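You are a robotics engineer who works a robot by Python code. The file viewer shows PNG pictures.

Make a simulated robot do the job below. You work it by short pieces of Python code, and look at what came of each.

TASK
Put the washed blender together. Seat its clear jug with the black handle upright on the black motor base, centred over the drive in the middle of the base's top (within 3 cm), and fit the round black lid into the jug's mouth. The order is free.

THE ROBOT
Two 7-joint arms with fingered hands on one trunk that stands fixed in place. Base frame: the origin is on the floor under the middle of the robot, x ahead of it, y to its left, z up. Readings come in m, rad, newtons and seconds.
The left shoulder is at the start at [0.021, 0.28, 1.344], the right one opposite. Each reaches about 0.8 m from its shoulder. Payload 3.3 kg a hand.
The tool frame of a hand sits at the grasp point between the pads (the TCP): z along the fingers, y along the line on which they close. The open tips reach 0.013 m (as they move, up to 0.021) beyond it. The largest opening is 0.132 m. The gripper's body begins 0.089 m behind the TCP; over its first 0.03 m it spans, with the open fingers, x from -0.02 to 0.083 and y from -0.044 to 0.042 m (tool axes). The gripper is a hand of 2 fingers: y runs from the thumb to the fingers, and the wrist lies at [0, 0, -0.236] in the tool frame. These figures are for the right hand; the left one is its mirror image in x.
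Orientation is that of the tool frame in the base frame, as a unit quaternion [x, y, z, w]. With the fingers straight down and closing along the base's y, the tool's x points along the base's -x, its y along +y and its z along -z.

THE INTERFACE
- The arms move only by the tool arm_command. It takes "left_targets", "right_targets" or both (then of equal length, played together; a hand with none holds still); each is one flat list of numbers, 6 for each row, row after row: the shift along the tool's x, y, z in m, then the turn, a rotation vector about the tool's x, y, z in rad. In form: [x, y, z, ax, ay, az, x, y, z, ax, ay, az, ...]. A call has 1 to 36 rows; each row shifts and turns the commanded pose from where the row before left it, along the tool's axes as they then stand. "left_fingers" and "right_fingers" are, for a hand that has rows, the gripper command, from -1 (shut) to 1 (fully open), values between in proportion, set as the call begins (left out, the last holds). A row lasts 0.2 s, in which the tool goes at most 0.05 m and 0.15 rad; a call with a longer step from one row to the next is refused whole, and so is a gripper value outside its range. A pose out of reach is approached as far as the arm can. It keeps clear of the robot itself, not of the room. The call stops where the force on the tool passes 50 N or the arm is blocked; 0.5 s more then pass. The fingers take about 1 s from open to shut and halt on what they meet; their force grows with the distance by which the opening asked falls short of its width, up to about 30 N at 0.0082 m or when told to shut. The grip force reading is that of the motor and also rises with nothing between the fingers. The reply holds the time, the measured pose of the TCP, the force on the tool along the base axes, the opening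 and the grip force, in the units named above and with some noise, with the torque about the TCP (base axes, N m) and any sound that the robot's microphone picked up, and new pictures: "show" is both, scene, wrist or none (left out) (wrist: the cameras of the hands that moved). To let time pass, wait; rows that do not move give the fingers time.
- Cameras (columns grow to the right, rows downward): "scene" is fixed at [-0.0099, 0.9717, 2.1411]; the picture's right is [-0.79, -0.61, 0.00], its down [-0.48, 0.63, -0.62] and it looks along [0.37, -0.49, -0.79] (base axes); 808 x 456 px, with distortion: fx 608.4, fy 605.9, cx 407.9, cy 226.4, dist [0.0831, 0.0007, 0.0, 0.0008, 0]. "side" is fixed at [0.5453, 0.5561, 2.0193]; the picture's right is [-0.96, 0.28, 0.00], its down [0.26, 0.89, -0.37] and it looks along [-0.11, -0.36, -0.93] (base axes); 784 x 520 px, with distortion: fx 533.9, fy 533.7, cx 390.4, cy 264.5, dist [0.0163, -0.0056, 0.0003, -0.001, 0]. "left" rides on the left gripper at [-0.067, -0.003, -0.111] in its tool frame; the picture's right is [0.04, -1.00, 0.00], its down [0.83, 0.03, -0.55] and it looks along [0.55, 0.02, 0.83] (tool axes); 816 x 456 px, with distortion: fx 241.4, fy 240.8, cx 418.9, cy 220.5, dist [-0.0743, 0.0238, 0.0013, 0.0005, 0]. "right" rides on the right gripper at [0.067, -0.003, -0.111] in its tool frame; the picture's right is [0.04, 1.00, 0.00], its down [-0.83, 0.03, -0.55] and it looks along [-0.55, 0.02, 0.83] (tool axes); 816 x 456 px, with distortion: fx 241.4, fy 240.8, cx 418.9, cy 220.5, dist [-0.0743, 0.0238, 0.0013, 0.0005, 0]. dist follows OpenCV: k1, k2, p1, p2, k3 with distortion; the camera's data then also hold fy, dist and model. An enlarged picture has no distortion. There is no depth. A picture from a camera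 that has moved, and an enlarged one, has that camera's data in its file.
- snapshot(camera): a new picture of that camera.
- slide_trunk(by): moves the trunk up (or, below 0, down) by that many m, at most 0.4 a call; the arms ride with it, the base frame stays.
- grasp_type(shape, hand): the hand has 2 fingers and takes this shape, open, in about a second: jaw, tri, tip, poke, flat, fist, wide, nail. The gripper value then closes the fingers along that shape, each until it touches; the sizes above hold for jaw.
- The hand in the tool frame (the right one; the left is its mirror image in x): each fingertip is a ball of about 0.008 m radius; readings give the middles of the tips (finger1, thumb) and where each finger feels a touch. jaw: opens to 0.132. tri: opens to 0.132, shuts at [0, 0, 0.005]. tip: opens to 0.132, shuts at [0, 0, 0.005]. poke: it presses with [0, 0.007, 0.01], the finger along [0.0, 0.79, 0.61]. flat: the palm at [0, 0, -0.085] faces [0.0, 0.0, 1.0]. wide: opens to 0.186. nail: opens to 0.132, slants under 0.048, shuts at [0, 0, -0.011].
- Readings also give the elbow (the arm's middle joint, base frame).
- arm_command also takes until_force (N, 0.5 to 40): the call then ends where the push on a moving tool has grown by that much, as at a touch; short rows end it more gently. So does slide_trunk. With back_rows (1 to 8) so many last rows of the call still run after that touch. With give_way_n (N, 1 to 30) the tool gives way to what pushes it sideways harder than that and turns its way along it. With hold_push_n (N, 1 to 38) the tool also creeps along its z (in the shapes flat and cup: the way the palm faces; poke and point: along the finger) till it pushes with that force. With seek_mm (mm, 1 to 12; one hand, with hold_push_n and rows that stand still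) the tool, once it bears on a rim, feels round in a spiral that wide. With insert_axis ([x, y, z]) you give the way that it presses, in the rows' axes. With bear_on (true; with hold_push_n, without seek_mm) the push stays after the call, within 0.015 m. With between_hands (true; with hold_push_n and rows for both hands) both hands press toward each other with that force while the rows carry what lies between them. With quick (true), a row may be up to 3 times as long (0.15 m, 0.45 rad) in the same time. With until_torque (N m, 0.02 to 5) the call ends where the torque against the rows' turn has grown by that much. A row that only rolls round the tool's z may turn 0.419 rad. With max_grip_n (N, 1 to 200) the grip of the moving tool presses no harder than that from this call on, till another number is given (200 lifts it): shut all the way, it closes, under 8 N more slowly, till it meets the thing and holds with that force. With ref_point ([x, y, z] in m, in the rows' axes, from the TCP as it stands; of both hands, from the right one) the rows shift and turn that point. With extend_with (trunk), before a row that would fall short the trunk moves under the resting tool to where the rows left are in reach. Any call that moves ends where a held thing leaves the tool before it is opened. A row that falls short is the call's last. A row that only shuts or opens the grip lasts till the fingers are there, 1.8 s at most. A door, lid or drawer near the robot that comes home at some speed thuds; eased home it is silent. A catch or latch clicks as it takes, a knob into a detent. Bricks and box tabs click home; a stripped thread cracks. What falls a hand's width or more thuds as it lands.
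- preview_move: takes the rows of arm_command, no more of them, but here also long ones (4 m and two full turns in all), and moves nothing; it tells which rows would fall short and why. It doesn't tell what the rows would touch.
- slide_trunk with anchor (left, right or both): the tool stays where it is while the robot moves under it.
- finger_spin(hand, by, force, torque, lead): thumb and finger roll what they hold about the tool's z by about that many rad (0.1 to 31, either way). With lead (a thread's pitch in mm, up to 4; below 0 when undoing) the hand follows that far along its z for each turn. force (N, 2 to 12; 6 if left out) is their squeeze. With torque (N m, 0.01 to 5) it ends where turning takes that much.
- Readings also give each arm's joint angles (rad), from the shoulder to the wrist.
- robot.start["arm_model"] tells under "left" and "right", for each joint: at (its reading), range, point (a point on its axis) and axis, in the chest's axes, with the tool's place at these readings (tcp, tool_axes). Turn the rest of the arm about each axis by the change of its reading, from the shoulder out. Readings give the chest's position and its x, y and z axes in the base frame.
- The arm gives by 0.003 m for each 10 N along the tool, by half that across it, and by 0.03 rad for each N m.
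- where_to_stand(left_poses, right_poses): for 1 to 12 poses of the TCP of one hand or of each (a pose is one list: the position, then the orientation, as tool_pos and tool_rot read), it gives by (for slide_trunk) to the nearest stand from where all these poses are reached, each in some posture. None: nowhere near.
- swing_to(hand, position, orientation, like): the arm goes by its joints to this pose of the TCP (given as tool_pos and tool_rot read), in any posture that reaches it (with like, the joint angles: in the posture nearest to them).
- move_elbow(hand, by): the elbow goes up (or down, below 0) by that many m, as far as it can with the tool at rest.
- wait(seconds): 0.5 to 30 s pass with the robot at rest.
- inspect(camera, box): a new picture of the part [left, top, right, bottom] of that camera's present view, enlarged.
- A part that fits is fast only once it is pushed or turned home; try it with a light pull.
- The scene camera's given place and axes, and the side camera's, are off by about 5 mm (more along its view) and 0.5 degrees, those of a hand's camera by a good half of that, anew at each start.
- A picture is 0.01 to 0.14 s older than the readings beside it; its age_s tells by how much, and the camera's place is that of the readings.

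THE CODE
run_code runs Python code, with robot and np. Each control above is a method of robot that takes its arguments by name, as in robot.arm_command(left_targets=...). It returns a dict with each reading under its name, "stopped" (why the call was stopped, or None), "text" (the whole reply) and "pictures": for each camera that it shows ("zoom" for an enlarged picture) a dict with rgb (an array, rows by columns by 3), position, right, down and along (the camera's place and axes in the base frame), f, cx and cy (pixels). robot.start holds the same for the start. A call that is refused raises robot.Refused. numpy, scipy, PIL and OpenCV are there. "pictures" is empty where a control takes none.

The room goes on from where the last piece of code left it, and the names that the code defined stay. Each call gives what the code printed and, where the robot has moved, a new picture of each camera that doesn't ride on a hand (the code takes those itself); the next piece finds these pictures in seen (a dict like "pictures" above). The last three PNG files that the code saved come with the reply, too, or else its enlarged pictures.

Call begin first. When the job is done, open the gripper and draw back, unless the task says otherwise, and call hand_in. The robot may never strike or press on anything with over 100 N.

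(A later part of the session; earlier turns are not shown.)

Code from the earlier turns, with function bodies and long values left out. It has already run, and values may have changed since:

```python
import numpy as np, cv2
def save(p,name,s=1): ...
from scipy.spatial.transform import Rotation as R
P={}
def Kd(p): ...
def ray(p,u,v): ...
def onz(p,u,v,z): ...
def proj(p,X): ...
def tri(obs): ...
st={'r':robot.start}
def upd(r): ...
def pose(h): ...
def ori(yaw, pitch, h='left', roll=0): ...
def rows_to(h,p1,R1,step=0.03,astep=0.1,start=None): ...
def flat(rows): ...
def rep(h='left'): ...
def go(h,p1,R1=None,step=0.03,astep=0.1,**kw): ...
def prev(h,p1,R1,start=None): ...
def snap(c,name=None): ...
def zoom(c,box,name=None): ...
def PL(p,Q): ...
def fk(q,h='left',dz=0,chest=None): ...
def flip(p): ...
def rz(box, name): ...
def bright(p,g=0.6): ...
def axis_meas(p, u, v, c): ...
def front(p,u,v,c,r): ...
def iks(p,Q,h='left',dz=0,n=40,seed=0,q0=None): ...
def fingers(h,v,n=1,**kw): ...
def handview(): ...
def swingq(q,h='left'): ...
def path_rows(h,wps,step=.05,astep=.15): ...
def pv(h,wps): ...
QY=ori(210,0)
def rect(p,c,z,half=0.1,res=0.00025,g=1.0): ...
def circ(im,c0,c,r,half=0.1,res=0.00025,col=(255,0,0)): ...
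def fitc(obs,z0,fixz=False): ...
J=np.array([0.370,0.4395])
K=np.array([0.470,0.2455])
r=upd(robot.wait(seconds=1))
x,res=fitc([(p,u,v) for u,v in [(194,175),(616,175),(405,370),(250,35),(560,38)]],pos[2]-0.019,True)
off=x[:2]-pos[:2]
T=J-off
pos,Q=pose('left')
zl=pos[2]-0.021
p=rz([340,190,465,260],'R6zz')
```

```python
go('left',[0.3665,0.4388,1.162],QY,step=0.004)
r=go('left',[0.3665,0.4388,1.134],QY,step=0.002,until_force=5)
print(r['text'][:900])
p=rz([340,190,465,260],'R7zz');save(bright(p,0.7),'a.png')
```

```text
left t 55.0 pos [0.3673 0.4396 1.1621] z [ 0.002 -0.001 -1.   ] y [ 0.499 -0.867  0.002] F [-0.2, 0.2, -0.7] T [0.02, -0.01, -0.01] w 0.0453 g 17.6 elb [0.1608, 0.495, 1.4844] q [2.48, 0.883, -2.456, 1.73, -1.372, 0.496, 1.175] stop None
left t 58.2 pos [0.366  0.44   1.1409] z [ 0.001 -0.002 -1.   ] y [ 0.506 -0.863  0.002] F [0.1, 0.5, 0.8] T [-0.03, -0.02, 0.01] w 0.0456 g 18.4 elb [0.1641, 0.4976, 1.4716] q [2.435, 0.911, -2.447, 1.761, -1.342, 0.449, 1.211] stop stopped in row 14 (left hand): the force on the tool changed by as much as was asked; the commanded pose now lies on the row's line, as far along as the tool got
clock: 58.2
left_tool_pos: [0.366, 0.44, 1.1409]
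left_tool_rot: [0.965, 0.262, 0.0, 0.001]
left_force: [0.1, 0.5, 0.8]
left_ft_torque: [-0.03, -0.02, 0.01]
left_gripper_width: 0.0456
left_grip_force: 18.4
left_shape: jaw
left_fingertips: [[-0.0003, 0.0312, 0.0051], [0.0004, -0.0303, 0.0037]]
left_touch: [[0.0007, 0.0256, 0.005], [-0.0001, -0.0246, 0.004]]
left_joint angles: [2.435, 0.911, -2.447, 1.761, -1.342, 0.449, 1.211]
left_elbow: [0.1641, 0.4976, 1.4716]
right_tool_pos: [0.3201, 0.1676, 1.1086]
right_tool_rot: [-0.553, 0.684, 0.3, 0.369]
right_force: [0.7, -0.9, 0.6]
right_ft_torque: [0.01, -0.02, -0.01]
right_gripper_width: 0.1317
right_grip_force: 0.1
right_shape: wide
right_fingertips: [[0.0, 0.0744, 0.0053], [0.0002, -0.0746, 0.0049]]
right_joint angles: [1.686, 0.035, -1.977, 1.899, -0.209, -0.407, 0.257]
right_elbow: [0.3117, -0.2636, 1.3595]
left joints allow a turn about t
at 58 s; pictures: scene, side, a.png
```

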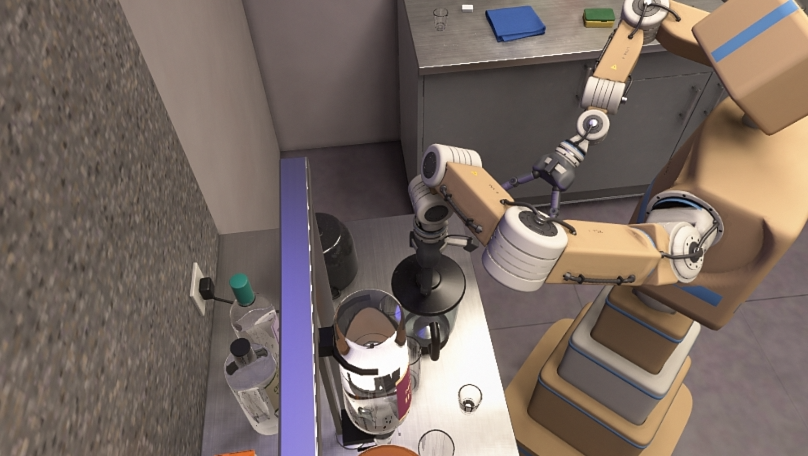

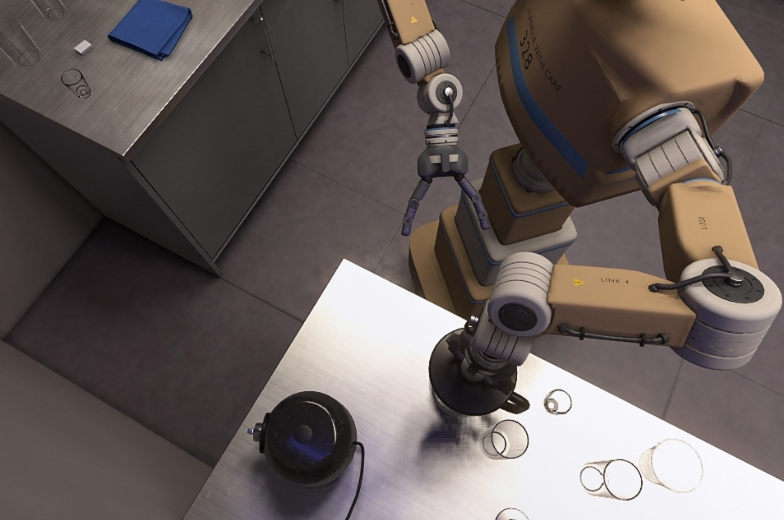

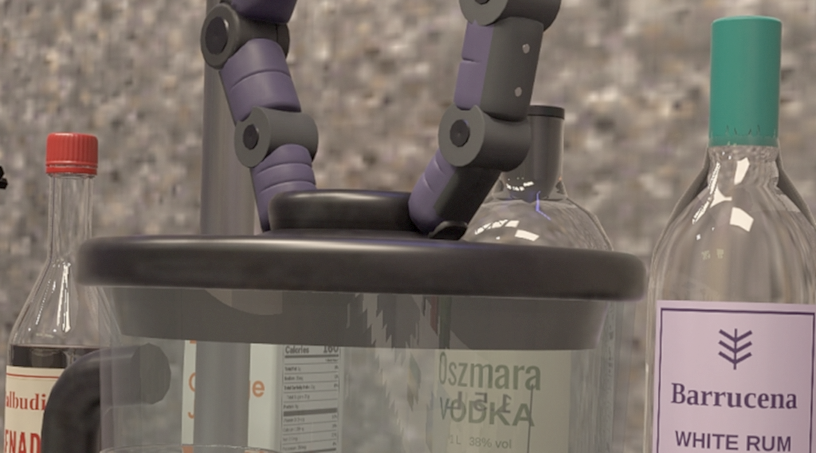

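```python
r=upd(robot.arm_command(left_targets=[0.]*6*10,hold_push_n=12));rep();print([l for l in r['text'].split('\n') if 'sound' in l or 'mean' in l or 'push' in l])
r=upd(robot.wait(seconds=0.5));rep()
fingers('left',0.05,4);rep()
pos,Q=pose('left')
go('left',[pos[0],pos[1],1.21],QY,step=0.01)
p=rz([340,190,465,260],'R8zz');save(bright(p,0.7),'a.png')
save(zoom('left',[270,60,570,330],'L8z'),'b.png')
```

```text
left t 60.4 pos [0.3662 0.4395 1.1404] z [-0.006 -0.002 -1.   ] y [ 0.506 -0.863 -0.002] F [-1.6, 1.2, 8.8] T [0.01, -0.03, 0.0] w 0.0454 g 18.2 elb [0.1654, 0.4989, 1.4746] q [2.424, 0.904, -2.445, 1.747, -1.34, 0.452, 1.204] stop None
['left_mean force: [-0.83, 1.34, 10.19]', 'right_mean force: [-0.15, 0.01, -0.06]']
left t 60.9 pos [0.3647 0.4389 1.1408] z [-0.006 -0.002 -1.   ] y [ 0.506 -0.863 -0.002] F [-0.4, 1.1, 9.7] T [-0.02, -0.05, -0.01] w 0.0454 g 17.8 elb [0.1654, 0.4989, 1.4746] q [2.424, 0.904, -2.443, 1.749, -1.342, 0.452, 1.204] stop None
left w 0.0718 g 0.0 [[-0.0006, 0.0443, 0.005], [-0.0007, -0.0443, 0.0047]] None
left t 63.5 pos [0.3647 0.4387 1.1413] z [-0.007 -0.006 -1.   ] y [ 0.506 -0.863  0.002] F [0.1, -1.1, 1.7] T [-0.09, -0.07, -0.03] w 0.0718 g 0.0 elb [0.1629, 0.4985, 1.4732] q [2.428, 0.908, -2.442, 1.751, -1.344, 0.454, 1.204] stop None
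left t 65.4 pos [0.3653 0.4387 1.2058] z [-0.001  0.002 -1.   ] y [ 0.499 -0.867 -0.002] F [-0.6, 0.8, 0.0] T [0.04, -0.02, 0.0] w 0.069 g 0.1 elb [0.1553, 0.4796, 1.5094] q [2.583, 0.813, -2.494, 1.676, -1.431, 0.606, 1.117] stop None
at 65 s; pictures: scene, side, a.png, b.png
```

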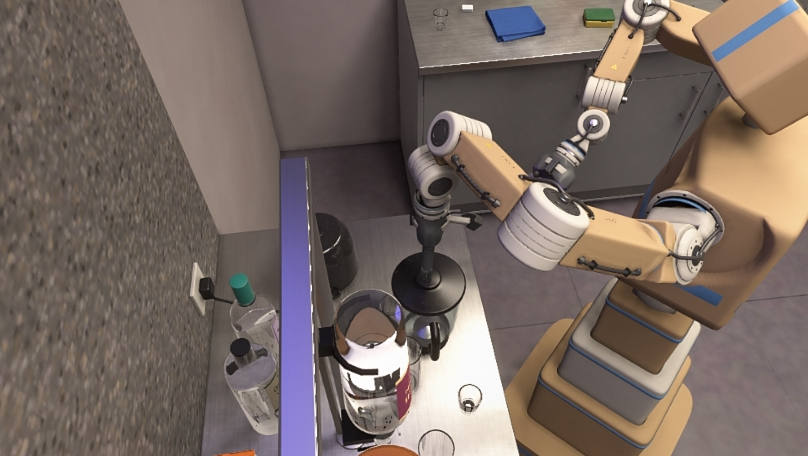

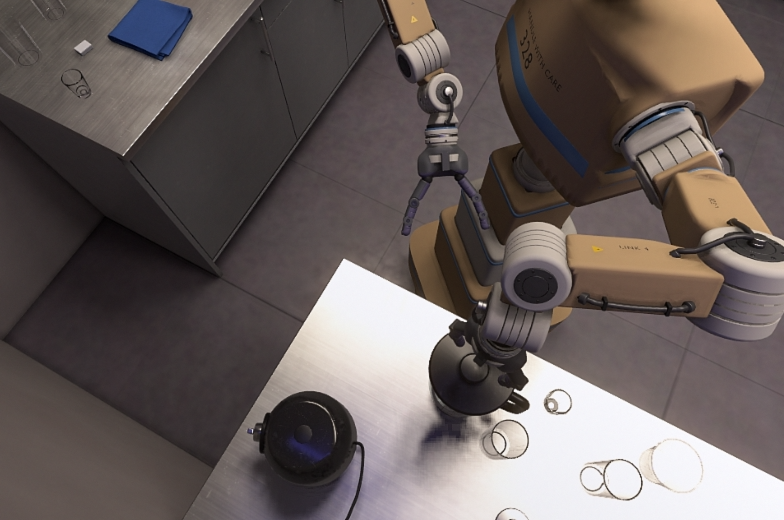

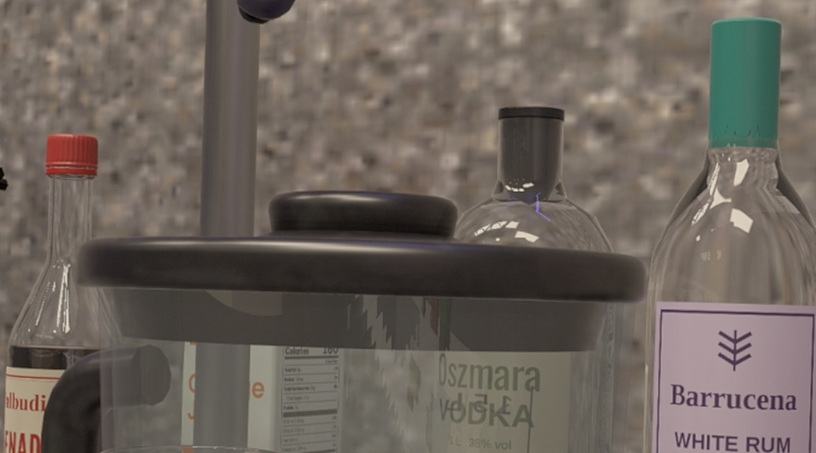

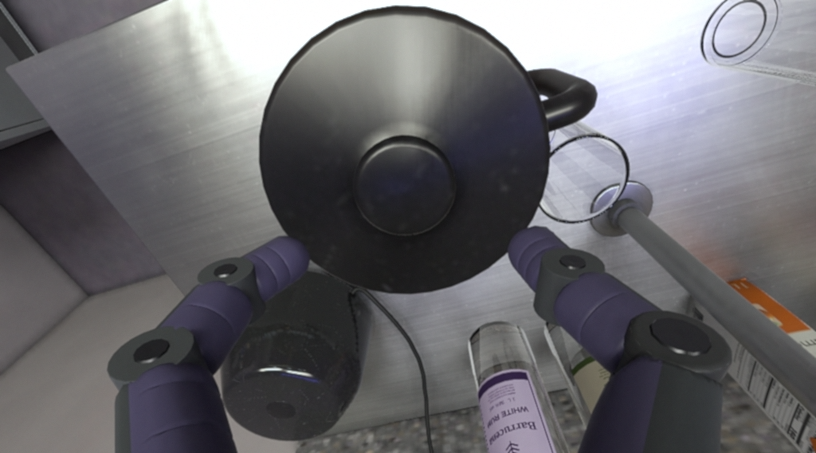

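```python
J=np.array([0.3662,0.4385]);B=np.array([0.665,0.446])
def hd(yaw): return np.array([np.cos(np.radians(yaw)),np.sin(np.radians(yaw))])
for yaw in [45,50,55]:
    for pit in [72,80,88]:
        Q=ori(yaw,pit);g=J-0.008*hd(yaw)
        ps=[PL([*g,1.06],Q),PL([*(g-0.03*hd(yaw)),1.065],Q),PL([*(g-0.03*hd(yaw)),1.16],Q),PL([*g,1.15],Q),PL([*(g-0.09*hd(yaw)),1.07],Q)]
        print(yaw,pit,[robot.where_to_stand(left_poses=[p])['text'] for p in ps],robot.where_to_stand(left_poses=ps[:4])['text'])
for dz in [0.13,0.05]:
  for nm,p,Q in [('jug',[*(J-0.008*hd(52)),1.06],ori(52,80)),('up',[*(J-0.008*hd(52)),1.15],ori(52,80)),('base',[*(B-0.008*hd(15)),1.215],ori(15,80))]:
    o=iks(np.array(p),Q,n=14,dz=dz);print(nm,dz)
    for q,pts in sorted(o,key=lambda a:a[0][2]): print('  ',q.round(2),'elb',pts[3].round(2))
```

```text
45 72 ['by: 0.0', 'by: 0.1', 'by: None', 'by: 0.1', 'by: 0.1'] by: None
45 80 ['by: 0.0', 'by: 0.0', 'by: 0.1', 'by: 0.1', 'by: 0.1'] by: 0.1
45 88 ['by: 0.0', 'by: 0.0', 'by: 0.1', 'by: 0.1', 'by: 0.0'] by: 0.1
50 72 ['by: 0.0', 'by: 0.1', 'by: None', 'by: 0.1', 'by: 0.1'] by: None
50 80 ['by: 0.0', 'by: 0.0', 'by: 0.1', 'by: 0.1', 'by: 0.1'] by: 0.1
50 88 ['by: 0.0', 'by: 0.0', 'by: 0.1', 'by: 0.0', 'by: 0.0'] by: 0.1
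55 72 ['by: 0.1', 'by: 0.1', 'by: None', 'by: None', 'by: None'] by: None
55 80 ['by: 0.0', 'by: 0.1', 'by: None', 'by: 0.1', 'by: None'] by: None
55 88 ['by: 0.0', 'by: 0.0', 'by: 0.1', 'by: 0.0', 'by: None'] by: 0.1
jug 0.13
   [-0.22 -0.31  0.05  1.6   0.82  0.18  1.53] elb [-0.01  0.19  1.19]
   [-0.21 -0.39  0.17  1.62  0.68  0.23  1.46] elb [-0.01  0.17  1.2 ]
up 0.13
   [-0.27 -0.39  0.01  2.    0.79 -0.    1.21] elb [-0.02  0.17  1.2 ]
   [-0.27 -0.39  0.01  2.    0.79 -0.    1.21] elb [-0.02  0.17  1.2 ]
base 0.13
   [ 1.53  0.7  -2.47  1.31  0.4  -0.88 -2.63] elb [0.25 0.46 1.44]
   [ 1.5   0.73 -2.4   1.31  0.42 -0.86 -2.69] elb [0.25 0.46 1.43]
   [ 1.4   0.78 -2.22  1.31  0.45 -0.82 -2.85] elb [0.24 0.47 1.42]
   [ 1.3   0.81 -2.04  1.3   0.47 -0.79 -2.99] elb [0.23 0.47 1.4 ]
   [ 1.3   0.81 -2.04  1.3   0.47 -0.79 -2.99] elb [0.23 0.47 1.4 ]
   [ 0.95  0.82 -1.44  1.3   0.47 -0.66  2.89] elb [0.2  0.48 1.35]
   [ 0.58  0.64 -0.7   1.32  0.36 -0.52  2.38] elb [0.17 0.44 1.28]
   [ 0.44  0.25  0.    1.33  0.12 -0.41  1.77] elb [0.17 0.35 1.23]
   [ 1.57 -0.18  2.56  1.31 -0.41 -0.87 -0.57] elb [0.31 0.24 1.45]
   [ 1.57 -0.18  2.56  1.31 -0.41 -0.87 -0.57] elb [0.31 0.24 1.45]
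jug 0.05
   [-0.27 -0.39  0.02  1.96  0.79  0.02  1.25] elb [-0.02  0.17  1.12]
   [-0.27 -0.39  0.03  1.97  0.78  0.02  1.24] elb [-0.02  0.17  1.12]
up 0.05
   [-0.17 -0.25 -0.24  2.28  1.14 -0.17  0.91] elb [-0.    0.2   1.11]
   [-0.2  -0.39 -0.12  2.28  0.96 -0.16  0.9 ] elb [-0.01  0.17  1.12]
base 0.05
   [ 1.78  0.8  -2.45  1.52  0.2  -0.88 -2.62] elb [0.24 0.48 1.41]
   [ 1.67  0.87 -2.26  1.52  0.22 -0.87 -2.78] elb [0.23 0.49 1.39]
   [ 1.56  0.91 -2.08  1.52  0.24 -0.85 -2.92] elb [0.22 0.5  1.37]
   [ 1.48  0.93 -1.96  1.52  0.24 -0.84 -2.99] elb [0.21 0.5  1.36]
   [ 1.48  0.93 -1.96  1.52  0.24 -0.84 -2.99] elb [0.21 0.5  1.36]
   [ 0.86  0.88 -1.03  1.52  0.24 -0.76  2.72] elb [0.19 0.49 1.27]
   [ 0.51  0.43 -0.16  1.52  0.12 -0.68  1.97] elb [0.18 0.4  1.17]
   [ 1.63 -0.39  2.19  1.52 -0.25 -0.83 -0.32] elb [0.3  0.19 1.39]
   [ 1.84 -0.21  2.56  1.52 -0.2  -0.88 -0.75] elb [0.31 0.24 1.44]
   [ 1.84 -0.21  2.56  1.52 -0.2  -0.88 -0.75] elb [0.31 0.24 1.44]
at 65 s; pictures: scene, side
```

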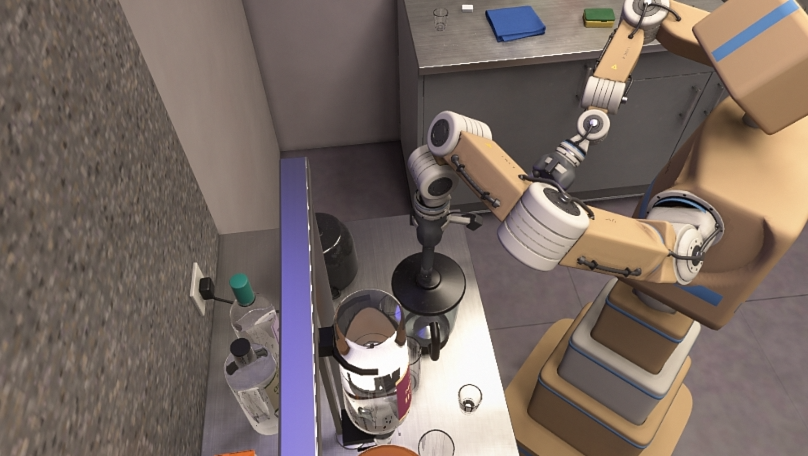

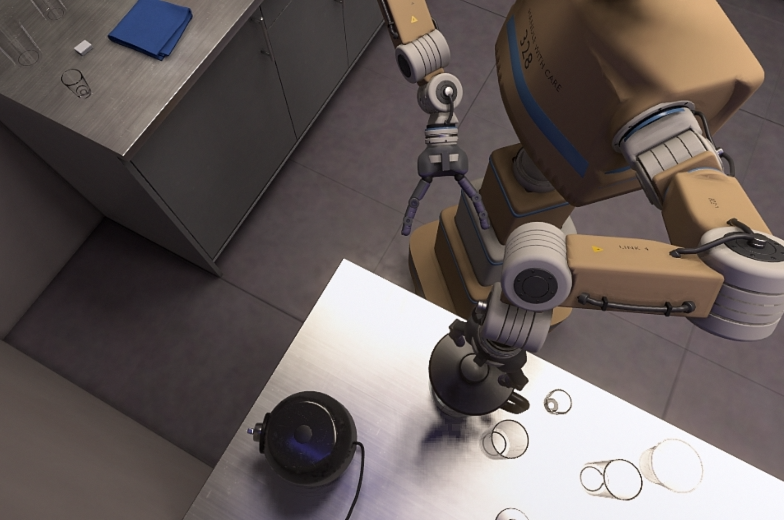

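```python
go('left',[0.385,0.42,1.26],QY)
go('right',[0.40,-0.04,1.0],ori(80,55))
r=upd(robot.slide_trunk(by=0.12));rep();rep('right');print(r['chest position'],r['chest axes'],r['trunk travel left (down, up)'])
Q1=ori(12,88,roll=180)
pv('left',[([0.66,0.42,1.40],Q1)])
```

```text
left t 66.5 pos [0.3858 0.4197 1.2605] z [-0.001  0.002 -1.   ] y [ 0.499 -0.867 -0.002] F [0.2, -0.3, 0.4] T [0.0, -0.03, -0.03] w 0.069 g 0.1 elb [0.1657, 0.4373, 1.5412] q [2.608, 0.618, -2.529, 1.468, -1.484, 0.785, 1.004] stop None
right t 68.8 pos [ 0.3991 -0.0415  1.0011] z [ 0.145  0.805 -0.575] y [-0.984  0.176 -0.002] F [-0.1, 0.0, 0.4] T [0.01, -0.01, 0.0] w 0.1317 g 0.1 elb [0.2688, -0.4289, 1.2982] q [1.47, 0.62, -2.152, 1.775, -0.035, 0.099, -0.333] stop None
left t 70.8 pos [0.3862 0.42   1.3795] z [-0.001  0.002 -1.   ] y [ 0.499 -0.867 -0.002] F [-0.4, 0.3, -0.2] T [0.0, -0.03, 0.01] w 0.069 g 0.1 elb [0.1658, 0.4358, 1.664] q [2.608, 0.609, -2.55, 1.466, -1.464, 0.798, 1.005] stop None
right t 70.8 pos [ 0.3996 -0.0398  1.1193] z [ 0.145  0.805 -0.575] y [-0.984  0.176 -0.002] F [0.0, -0.3, 0.3] T [0.0, 0.0, -0.02] w 0.1317 g 0.0 elb [0.2373, -0.4421, 1.3466] q [1.084, 0.693, -1.522, 1.747, -0.501, 0.054, -0.562] stop None
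[0.0056, 0.0008, 1.4598] [[1.0, 0.0, -0.0035], [0.0, 1.0, -0.0007], [0.0035, 0.0007, 1.0]] [-0.742, 0.019]
7 every row is in reach
left fingertips at the last pose, as now bent (base frame): [[0.673, 0.381, 1.4], [0.655, 0.465, 1.4]]
at 71 s; pictures: scene, side
```

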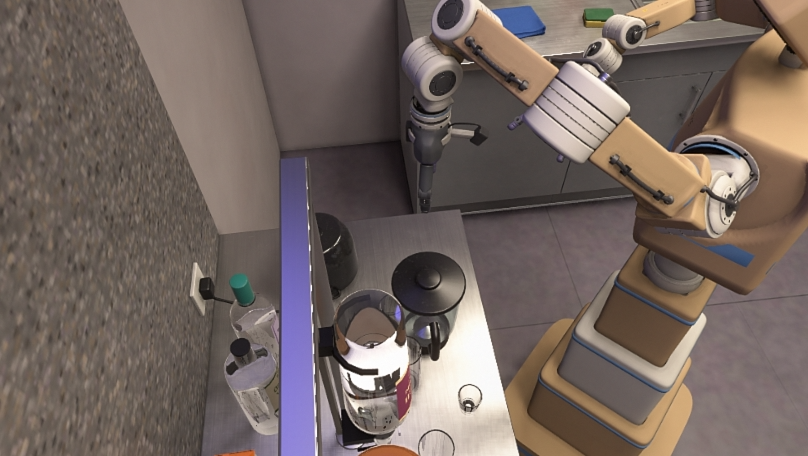

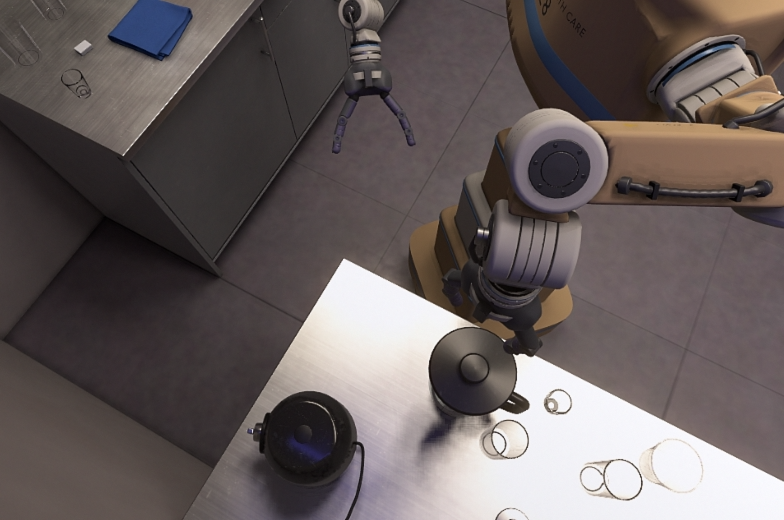

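```python
go('left',[0.66,0.42,1.40],Q1)
r=upd(robot.move_elbow(hand='left',by=-0.15));rep()
r=upd(robot.move_elbow(hand='left',by=-0.15));rep();print(r['text'][-400:])
```

```text
left t 74.7 pos [0.6578 0.4198 1.4009] z [ 0.976  0.214 -0.033] y [ 0.214 -0.977  0.002] F [-0.2, -0.7, 0.4] T [-0.01, 0.03, 0.0] w 0.0691 g 0.1 elb [0.2093, 0.5019, 1.5028] q [1.885, 0.934, -2.238, 1.681, 0.192, -0.911, 0.274] stop None
left t 76.6 pos [0.658  0.4195 1.4004] z [ 0.977  0.211 -0.037] y [ 0.211 -0.977  0.002] F [-0.2, 0.5, -0.6] T [-0.01, 0.0, 0.01] w 0.0691 g 0.0 elb [0.1882, 0.4931, 1.3543] q [0.923, 0.892, -0.853, 1.682, 0.155, -0.84, -0.522] stop None
left t 78.3 pos [0.6608 0.419  1.4008] z [ 0.977  0.209 -0.036] y [ 0.209 -0.978  0.   ] F [-0.2, -0.9, -0.5] T [-0.02, -0.03, -0.02] w 0.0691 g 0.1 elb [0.2089, 0.3395, 1.2486] q [0.63, 0.185, 0.122, 1.684, 0.005, -0.794, -1.496] stop None
width: 0.1317
right_grip_force: 0.1
right_shape: wide
right_fingertips: [[0.0, 0.0744, 0.0053], [0.0002, -0.0746, 0.0049]]
right_joint angles: [1.079, 0.693, -1.513, 1.749, -0.506, 0.052, -0.564]
right_elbow: [0.2316, -0.4436, 1.3486]
trunk travel left (down, up): [-0.742, 0.019]
chest position: [0.0049, -0.0004, 1.4604]
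chest axes: [[1.0, 0.0001, -0.0037], [-0.0001, 1.0, 0.0], [0.0037, 0.0, 1.0]]
at 78 s; pictures: scene, side
```

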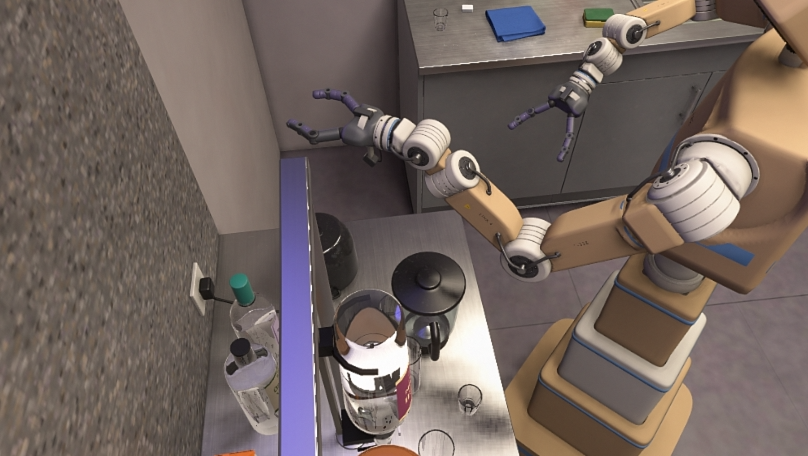

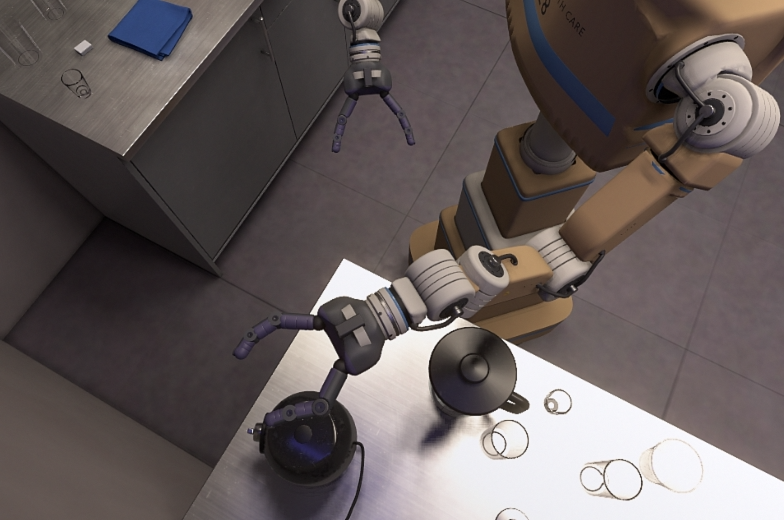

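```python
upd(robot.arm_command(left_targets=[0,0,0,0,0,-np.pi/14]*14));rep()
r=upd(robot.grasp_type(shape='wide',hand='left'));rep()
YG=54;PG=87
QG=ori(YG,PG);g=J-0.008*hd(YG)
pre=[([0.52,0.25,1.28],ori(5,PG)),([0.42,0.24,1.10],ori(15,PG)),([0.33,0.28,1.065],ori(35,PG)),([*(g-0.085*hd(YG)),1.062],QG)]
post=[([*g,1.06],QG),([*g,1.15],QG),([0.46,0.40,1.24],ori(35,PG)),([*(B-0.008*hd(18)),1.24],ori(18,PG)),([*(B-0.008*hd(18)),1.21],ori(18,PG))]
pv('left',pre);pv('left',pre+post)
```

```text
left t 82.1 pos [0.6587 0.4204 1.4008] z [ 0.976  0.216 -0.037] y [-0.216  0.976  0.004] F [0.6, -0.4, -0.2] T [-0.03, 0.03, 0.02] w 0.0691 g 0.0 elb [0.234, 0.2371, 1.2686] q [0.756, -0.194, 0.545, 1.682, -0.091, -0.803, 1.134] stop None
left t 83.0 pos [0.6586 0.4205 1.4008] z [ 0.977  0.211 -0.037] y [-0.211  0.978  0.004] F [1.0, -0.6, 0.5] T [-0.02, 0.0, 0.01] w 0.1749 g 0.1 elb [0.234, 0.2371, 1.2686] q [0.756, -0.194, 0.545, 1.682, -0.091, -0.803, 1.133] stop None
11 left hand would fall short: row 11 (row 11: the arm would meet the robot's body; short by 0.033 m and 0.14 rad; no clear posture reaches the last pose from here; it does with the tool turned by [0.0, -0.017, -0.262] rad about the base axes; with extend_with the robot looks for a place from which the rows are in reach)
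left fingertips at the last pose, as now bent (base frame): [[0.224, 0.412, 1.061], [0.387, 0.291, 1.062]]
21 left hand would fall short: row 11 (row 11: the arm would meet the robot's body; short by 0.033 m and 0.14 rad; another posture of the arm reaches the last pose; with extend_with the robot looks for a place from which the rows are in reach)
left fingertips at the last pose, as now bent (base frame): [[0.615, 0.536, 1.21], [0.677, 0.343, 1.21]]
at 83 s; pictures: scene, side
```

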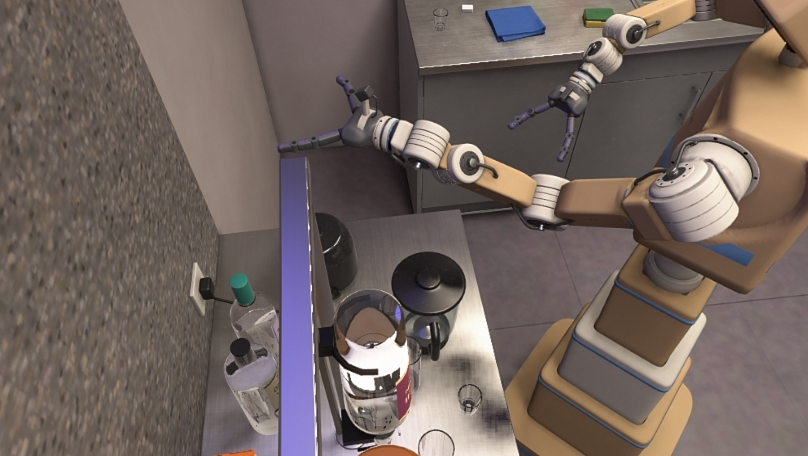

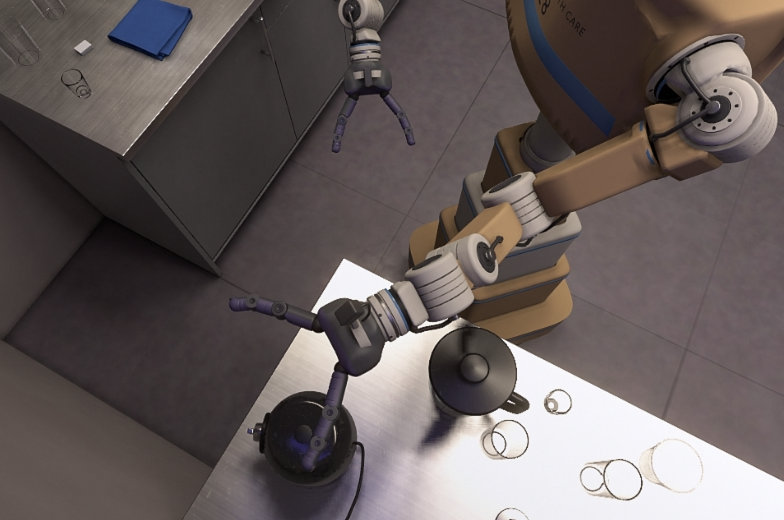

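```python
def clearance(p,Q):
    f=np.array([(0.03,-0.088),(0.068,-0.056),(0.092,-0.031),(0.102,-0.013)])
    pts=[]
    for s in (1,-1):
        for a,b in zip(f[:-1],f[1:]):
            for t in np.linspace(0,1,5): y,z=a+(b-a)*t;pts.append([0,s*y,z])
    X=p+Q.apply(pts);d=np.linalg.norm(X[:,:2]-J,axis=1)
    cj=np.hypot(np.maximum(d-np.where(X[:,2]>1.1,0.074,0.067),0),np.maximum(X[:,2]-1.145,0)).min()-0.011
    hb=J+0.105*hd(137);ch=np.hypot(np.linalg.norm(X[:,:2]-hb,axis=1),np.maximum(X[:,2]-1.10,0)).min()-0.02
    cb=np.hypot(np.maximum(np.linalg.norm(X[:,:2]-B,axis=1)-0.085,0),np.maximum(X[:,2]-1.065,0)).min()-0.011
    return np.round([cj,ch,cb],3)
def chk(wps):
    s=pose('left')
    for p,Q in wps:
        p=np.array(p,float);rv=(s[1].inv()*Q).as_rotvec()
        print(p.round(3),np.min([clearance(s[0]+(p-s[0])*t,s[1]*R.from_rotvec(rv*t)) for t in np.linspace(0,1,12)],0));s=(p,Q)
def at(yaw,s,z,pit=PG,c=None): 
    c=J if c is None else c
    return ([*(c-s*hd(yaw)),z],ori(yaw,pit))
pre=[([0.52,0.22,1.28],ori(5,PG)),([0.40,0.21,1.10],ori(15,PG)),([0.31,0.29,1.065],ori(28,PG)),at(36,0.09,1.062)]
app=[at(43,0.06,1.06),at(50,0.03,1.06),at(54,0.008,1.06)]
chk(pre+app);pv('left',pre+app+post[1:])
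```

```text
[0.52 0.22 1.28] [0.158 0.312 0.238]
[0.4  0.21 1.1 ] [0.047 0.197 0.213]
[0.31  0.29  1.065] [0.038 0.122 0.242]
[0.293 0.386 1.062] [0.052 0.063 0.26 ]
[0.322 0.398 1.06 ] [0.047 0.046 0.216]
[0.347 0.416 1.06 ] [0.031 0.029 0.174]
[0.361 0.432 1.06 ] [0.015 0.014 0.148]
22 every row is in reach
left fingertips at the last pose, as now bent (base frame): [[0.615, 0.536, 1.21], [0.676, 0.343, 1.211]]
at 83 s; pictures: scene, side
```

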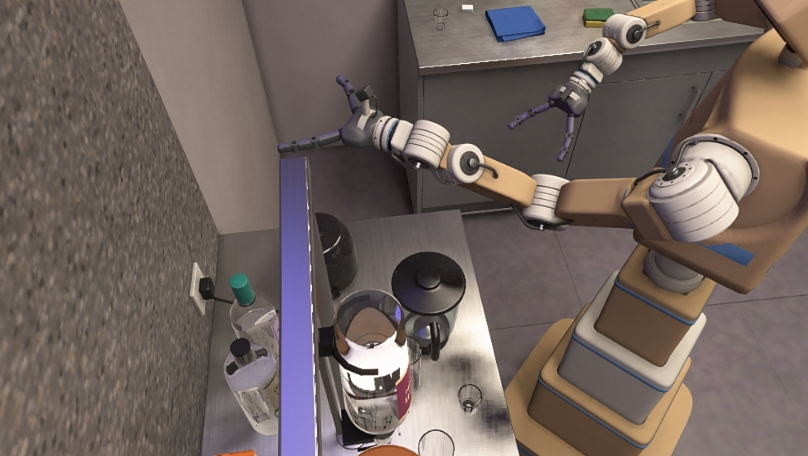

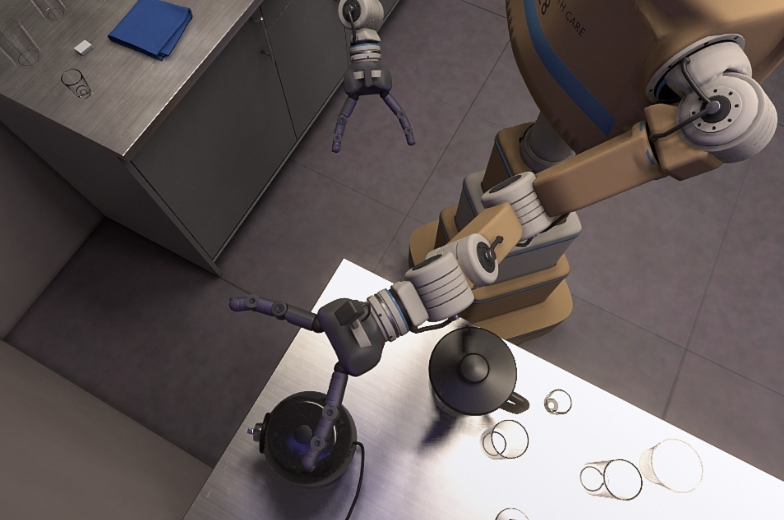

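```python
for i,(p,Q) in enumerate(pre):
    r=go('left',p,Q,step=0.025,astep=0.08)
    snap('left','Lpre%d'%i)
    if r['stopped'] or np.linalg.norm(pose('left')[0]-p)>0.01: break
save(P['Lpre1'],'a.png',1.5);save(P['Lpre3'],'b.png',1.5)
```

```text
left t 86.0 pos [0.5194 0.22   1.2814] z [ 0.995  0.092 -0.048] y [-0.092  0.996 -0.002] F [0.2, -0.2, 0.2] T [0.01, -0.03, -0.05] w 0.1861 g 0.1 elb [0.05, 0.2302, 1.1753] q [0.009, -0.138, -0.346, 2.124, 0.522, -0.536, 1.169] stop None
left t 88.9 pos [0.4004 0.2096 1.0987] z [ 0.965  0.258 -0.052] y [-0.258  0.966  0.004] F [0.2, -0.7, -0.2] T [-0.01, -0.01, 0.0] w 0.1861 g 0.0 elb [-0.0661, 0.2269, 1.1904] q [-0.391, -0.141, -0.478, 1.721, 0.674, 0.244, 1.426] stop None
left t 90.8 pos [0.3103 0.2912 1.0655] z [ 0.881  0.47  -0.057] y [-0.471  0.882 -0.002] F [0.9, -0.7, -1.2] T [-0.04, 0.03, 0.03] w 0.1861 g 0.0 elb [-0.1125, 0.2302, 1.2048] q [-0.567, -0.131, -0.415, 1.691, 0.853, 0.428, 1.623] stop None
left t 92.1 pos [0.2944 0.3856 1.0631] z [ 0.809  0.586 -0.051] y [-0.587  0.81   0.002] F [0.1, 0.7, -0.2] T [0.01, -0.04, 0.0] w 0.1861 g 0.0 elb [-0.1146, 0.2585, 1.2015] q [-0.571, -0.052, -0.265, 1.723, 0.888, 0.346, 1.747] stop None
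at 92 s; pictures: scene, side, a.png, b.png
```

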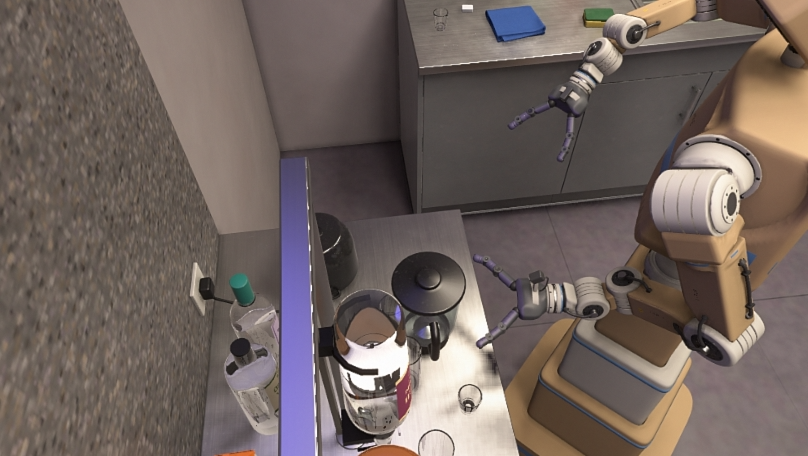

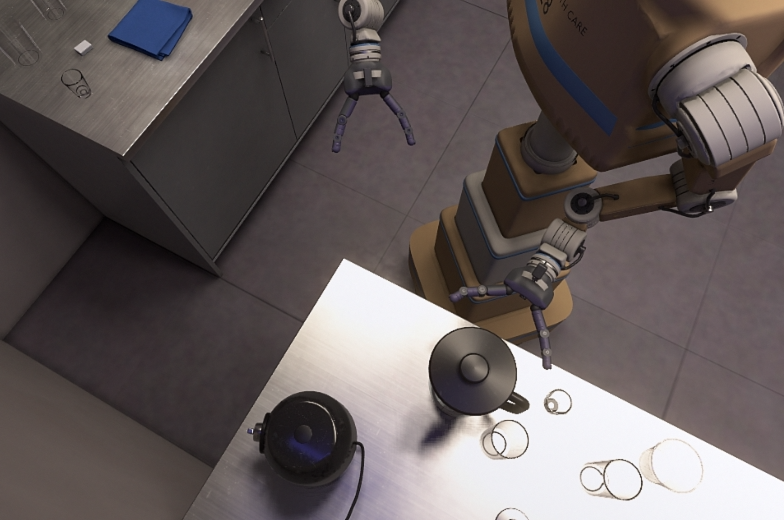

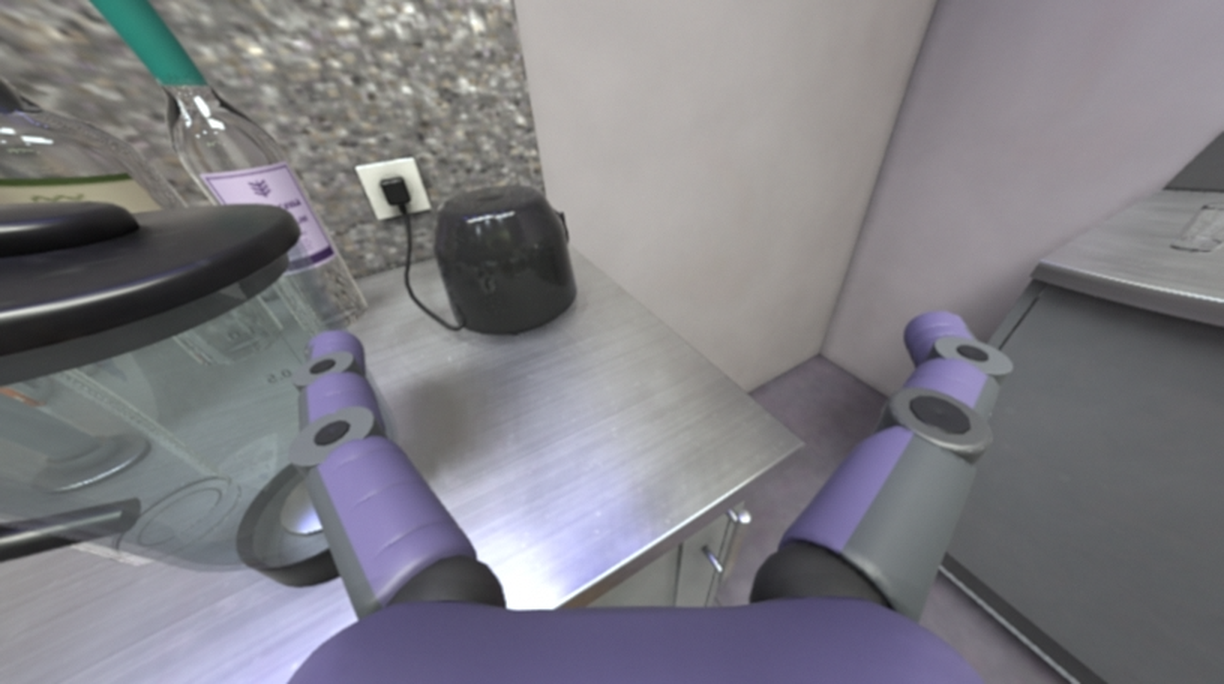

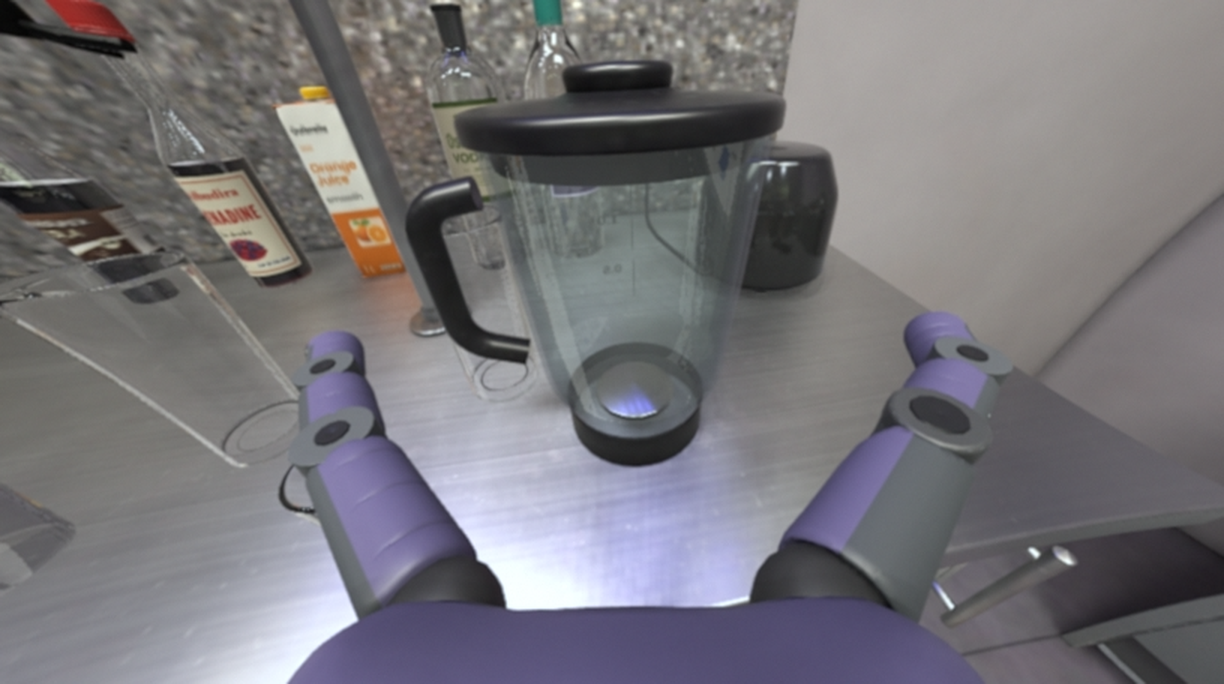

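```python
p=P['Lpre3']
for a,b in [((478,193),(823,193)),((528,350),(747,145))]:
    X,e=tri([(p,a[0]/1.5,a[1]/1.5),(P['L2z'],b[0]/1.5,b[1]/1.5)]);d=X[:2]-np.array([0.3685,0.439]);print(X,e,np.linalg.norm(d),np.degrees(np.arctan2(d[1],d[0])))
print('drive',tri([(P['L1base'],391,192),(P['Lpre1'],494/1.5,203/1.5)]), onz(P['L1base'],391,192,1.06),onz(P['side_base'],363,257,1.06))
for (p_,Q) in app:
    r=go('left',p_,Q,step=0.008,astep=0.04,until_force=4)
    if r['stopped']: break
save(snap('left','Lg0'),'a.png',1.5)
save(zoom('side',[410,290,570,430],'si3'),'b.png')
save(zoom('scene',[380,225,540,385],'sc3'),'c.png')
```

```text
[0.3167 0.4951 1.0868] [0.0005, 0.0005] 0.07635738340199984 132.71787256585873
[0.3202 0.4906 0.9822] [0.0015, 0.0015] 0.07067849743733945 133.10803458164057
drive (array([0.6706, 0.4497, 1.0495]), [0.0005, 0.0005]) [0.66433287 0.44864293 1.06      ] [0.66794131 0.44220308 1.06      ]
left t 93.8 pos [0.3245 0.396  1.0582] z [ 0.733  0.679 -0.053] y [-0.68   0.733 -0.004] F [-0.2, 0.5, -0.6] T [0.02, 0.0, 0.05] w 0.1861 g 0.1 elb [-0.0696, 0.2318, 1.1907] q [-0.419, -0.145, -0.208, 1.623, 0.939, 0.323, 1.712] stop None
left t 95.4 pos [0.3446 0.4159 1.0594] z [ 0.643  0.765 -0.049] y [-0.765  0.644  0.002] F [-0.5, 0.0, -0.4] T [0.01, 0.03, 0.02] w 0.1861 g 0.0 elb [-0.029, 0.2228, 1.1766] q [-0.265, -0.173, -0.183, 1.513, 1.056, 0.283, 1.712] stop None
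left t 96.9 pos [0.3631 0.4329 1.0596] z [ 0.589  0.806 -0.057] y [-0.808  0.59   0.   ] F [0.5, 0.1, -0.7] T [-0.02, 0.04, 0.0] w 0.1861 g 0.1 elb [0.002, 0.2284, 1.1769] q [-0.154, -0.162, -0.176, 1.419, 1.133, 0.232, 1.738] stop None
at 97 s; pictures: scene, side, a.png, b.png, c.png
```

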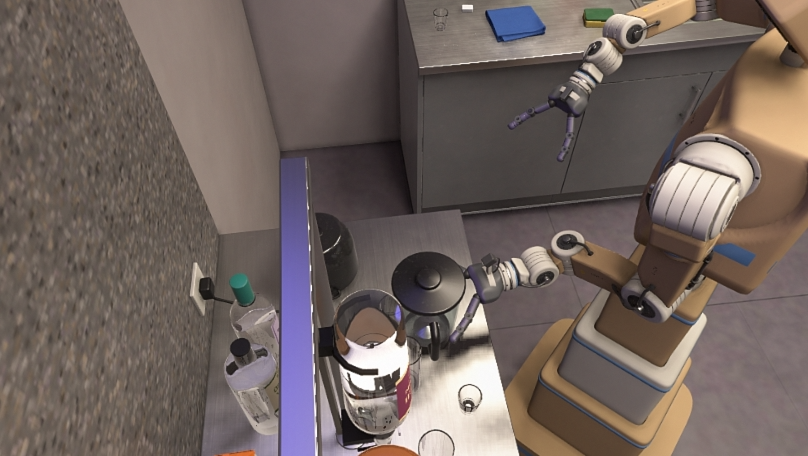

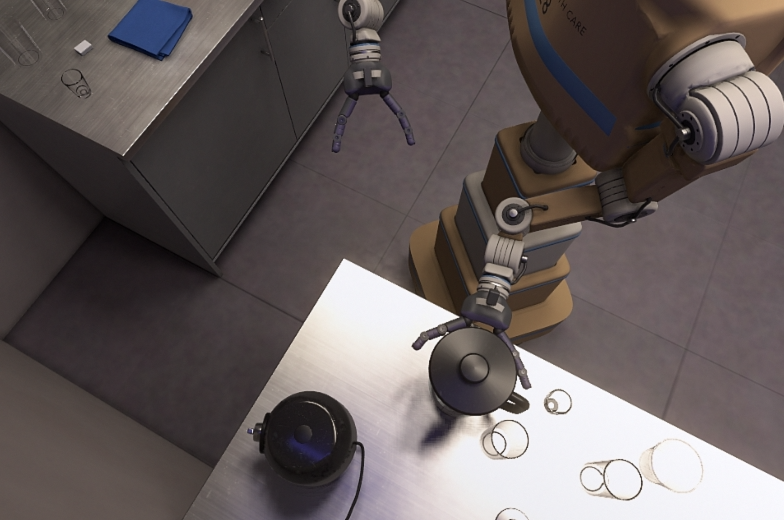

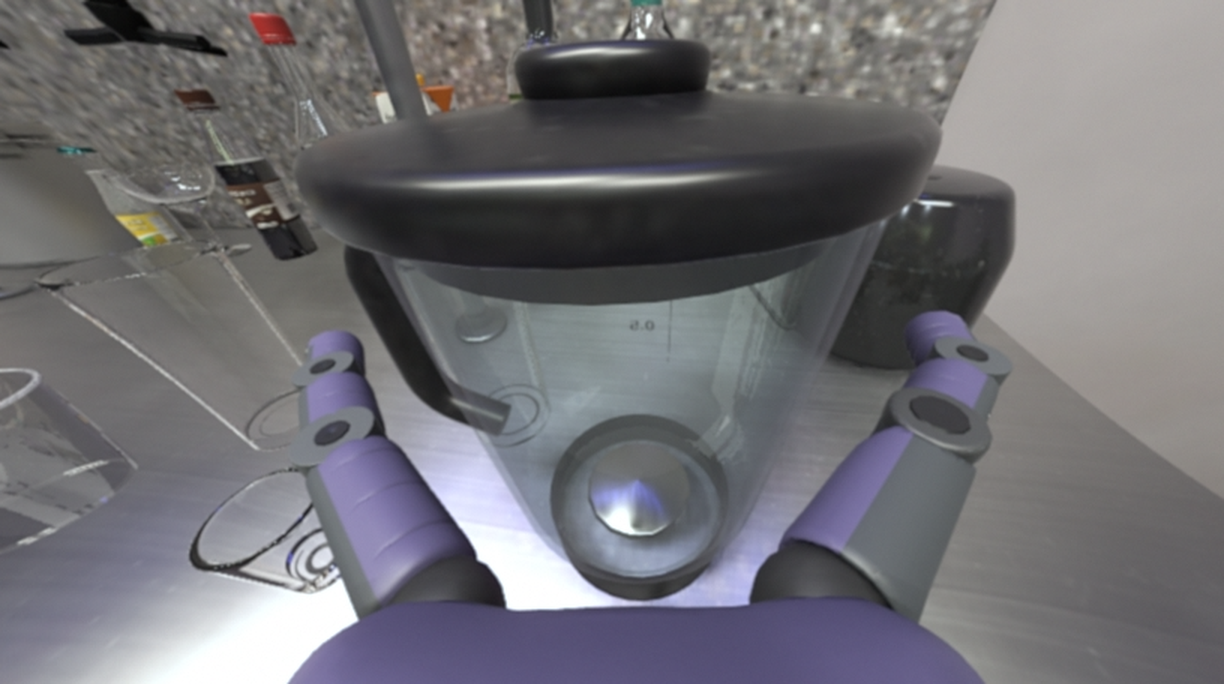

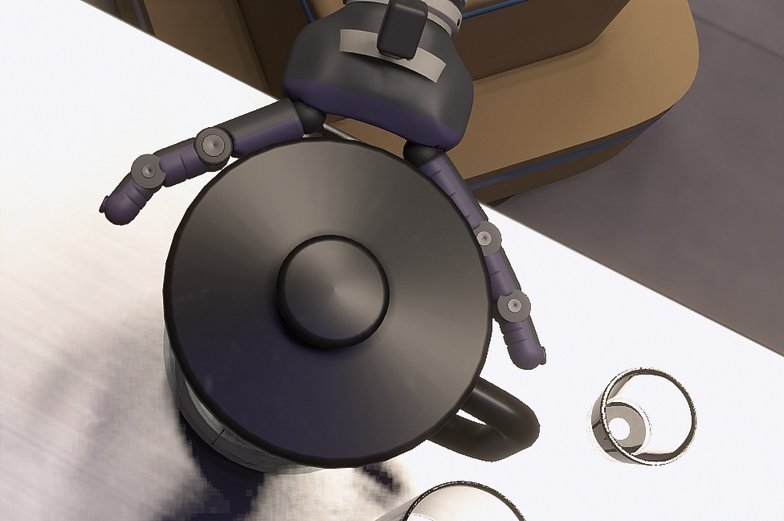

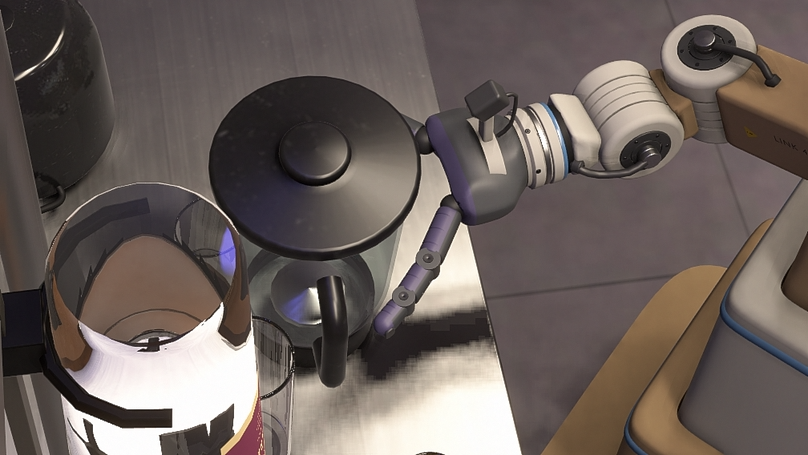

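```python
pos,Q=pose('left');p=P['si3']
t1=onz(p,122,207,1.0605);t2=onz(p,526,352,1.0605);c,_=fitc([(p,u,v) for u,v in [(164,300),(493,305),(328,139),(330,468)]],1.123,True)
print(t1,t2,np.linalg.norm(t1-t2),c);m=(t1+t2)/2
print('jug centre rel. tips mid (tool axes)',Q.inv().apply([c[0]-m[0],c[1]-m[1],0]).round(4),st['r']['left_fingertips'])
print('left cam',Q.inv().apply(np.r_[onz(P['Lg0'],637/1.5,492/1.5,0.942)[:2],pos[2]]-pos).round(4))
print('nominal',Q.inv().apply(np.r_[J,pos[2]]-pos).round(4))
```

```text
[0.43324722 0.35135117 1.0605    ] [0.26970205 0.47311187 1.0605    ] 0.20389382488000252 [0.3641 0.431  0.074  1.123 ]
jug centre rel. tips mid (tool axes) [-0.0013  0.0009  0.0226] [[-0.0007, 0.102, -0.013], [-0.0005, -0.1013, -0.0146]]
left cam [ 0.0001 -0.0003 -0.002 ]
nominal [-0.0004  0.0008  0.0063]
at 97 s; pictures: none, as the robot has not moved
```

```python
fingers('left',0.52,4,max_grip_n=200)
r=fingers('left',-1,5);rep();print(r.get('left_touch'))
r=upd(robot.wait(seconds=0.5));rep();print(r.get('left_touch'),r.get('left_mean force'))
save(snap('left','Lg1'),'a.png',1.5)
save(zoom('side',[410,290,570,430],'si4'),'b.png')
```

```text
left w 0.1377 g 0.0 [[0.0003, 0.0795, 0.003], [0.0002, -0.0789, 0.0025]] None
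left w 0.1263 g 30.3 [[0.0002, 0.0675, 0.0052], [-0.0003, -0.0733, 0.0047]] None
left t 101.2 pos [0.3613 0.4316 1.0596] z [ 0.586  0.808 -0.058] y [-0.809  0.587  0.001] F [-2.0, -0.8, -0.3] T [0.01, 0.03, 0.07] w 0.1263 g 30.3 elb [0.002, 0.2284, 1.1769] q [-0.154, -0.164, -0.176, 1.419, 1.134, 0.232, 1.738] stop None
[[-0.0001, 0.0639, 0.0035], [-0.0002, -0.0661, -0.0005]]
left t 101.7 pos [0.3613 0.4316 1.0596] z [ 0.586  0.808 -0.058] y [-0.809  0.587  0.001] F [-2.3, -0.5, -0.2] T [-0.01, 0.02, 0.01] w 0.1263 g 29.9 elb [0.002, 0.2284, 1.1769] q [-0.154, -0.164, -0.176, 1.419, 1.134, 0.232, 1.738] stop None
[[-0.0005, 0.0635, 0.0037], [-0.0004, -0.0675, -0.0004]] [-1.88, -0.66, -0.13]
at 102 s; pictures: scene, side, a.png, b.png
```

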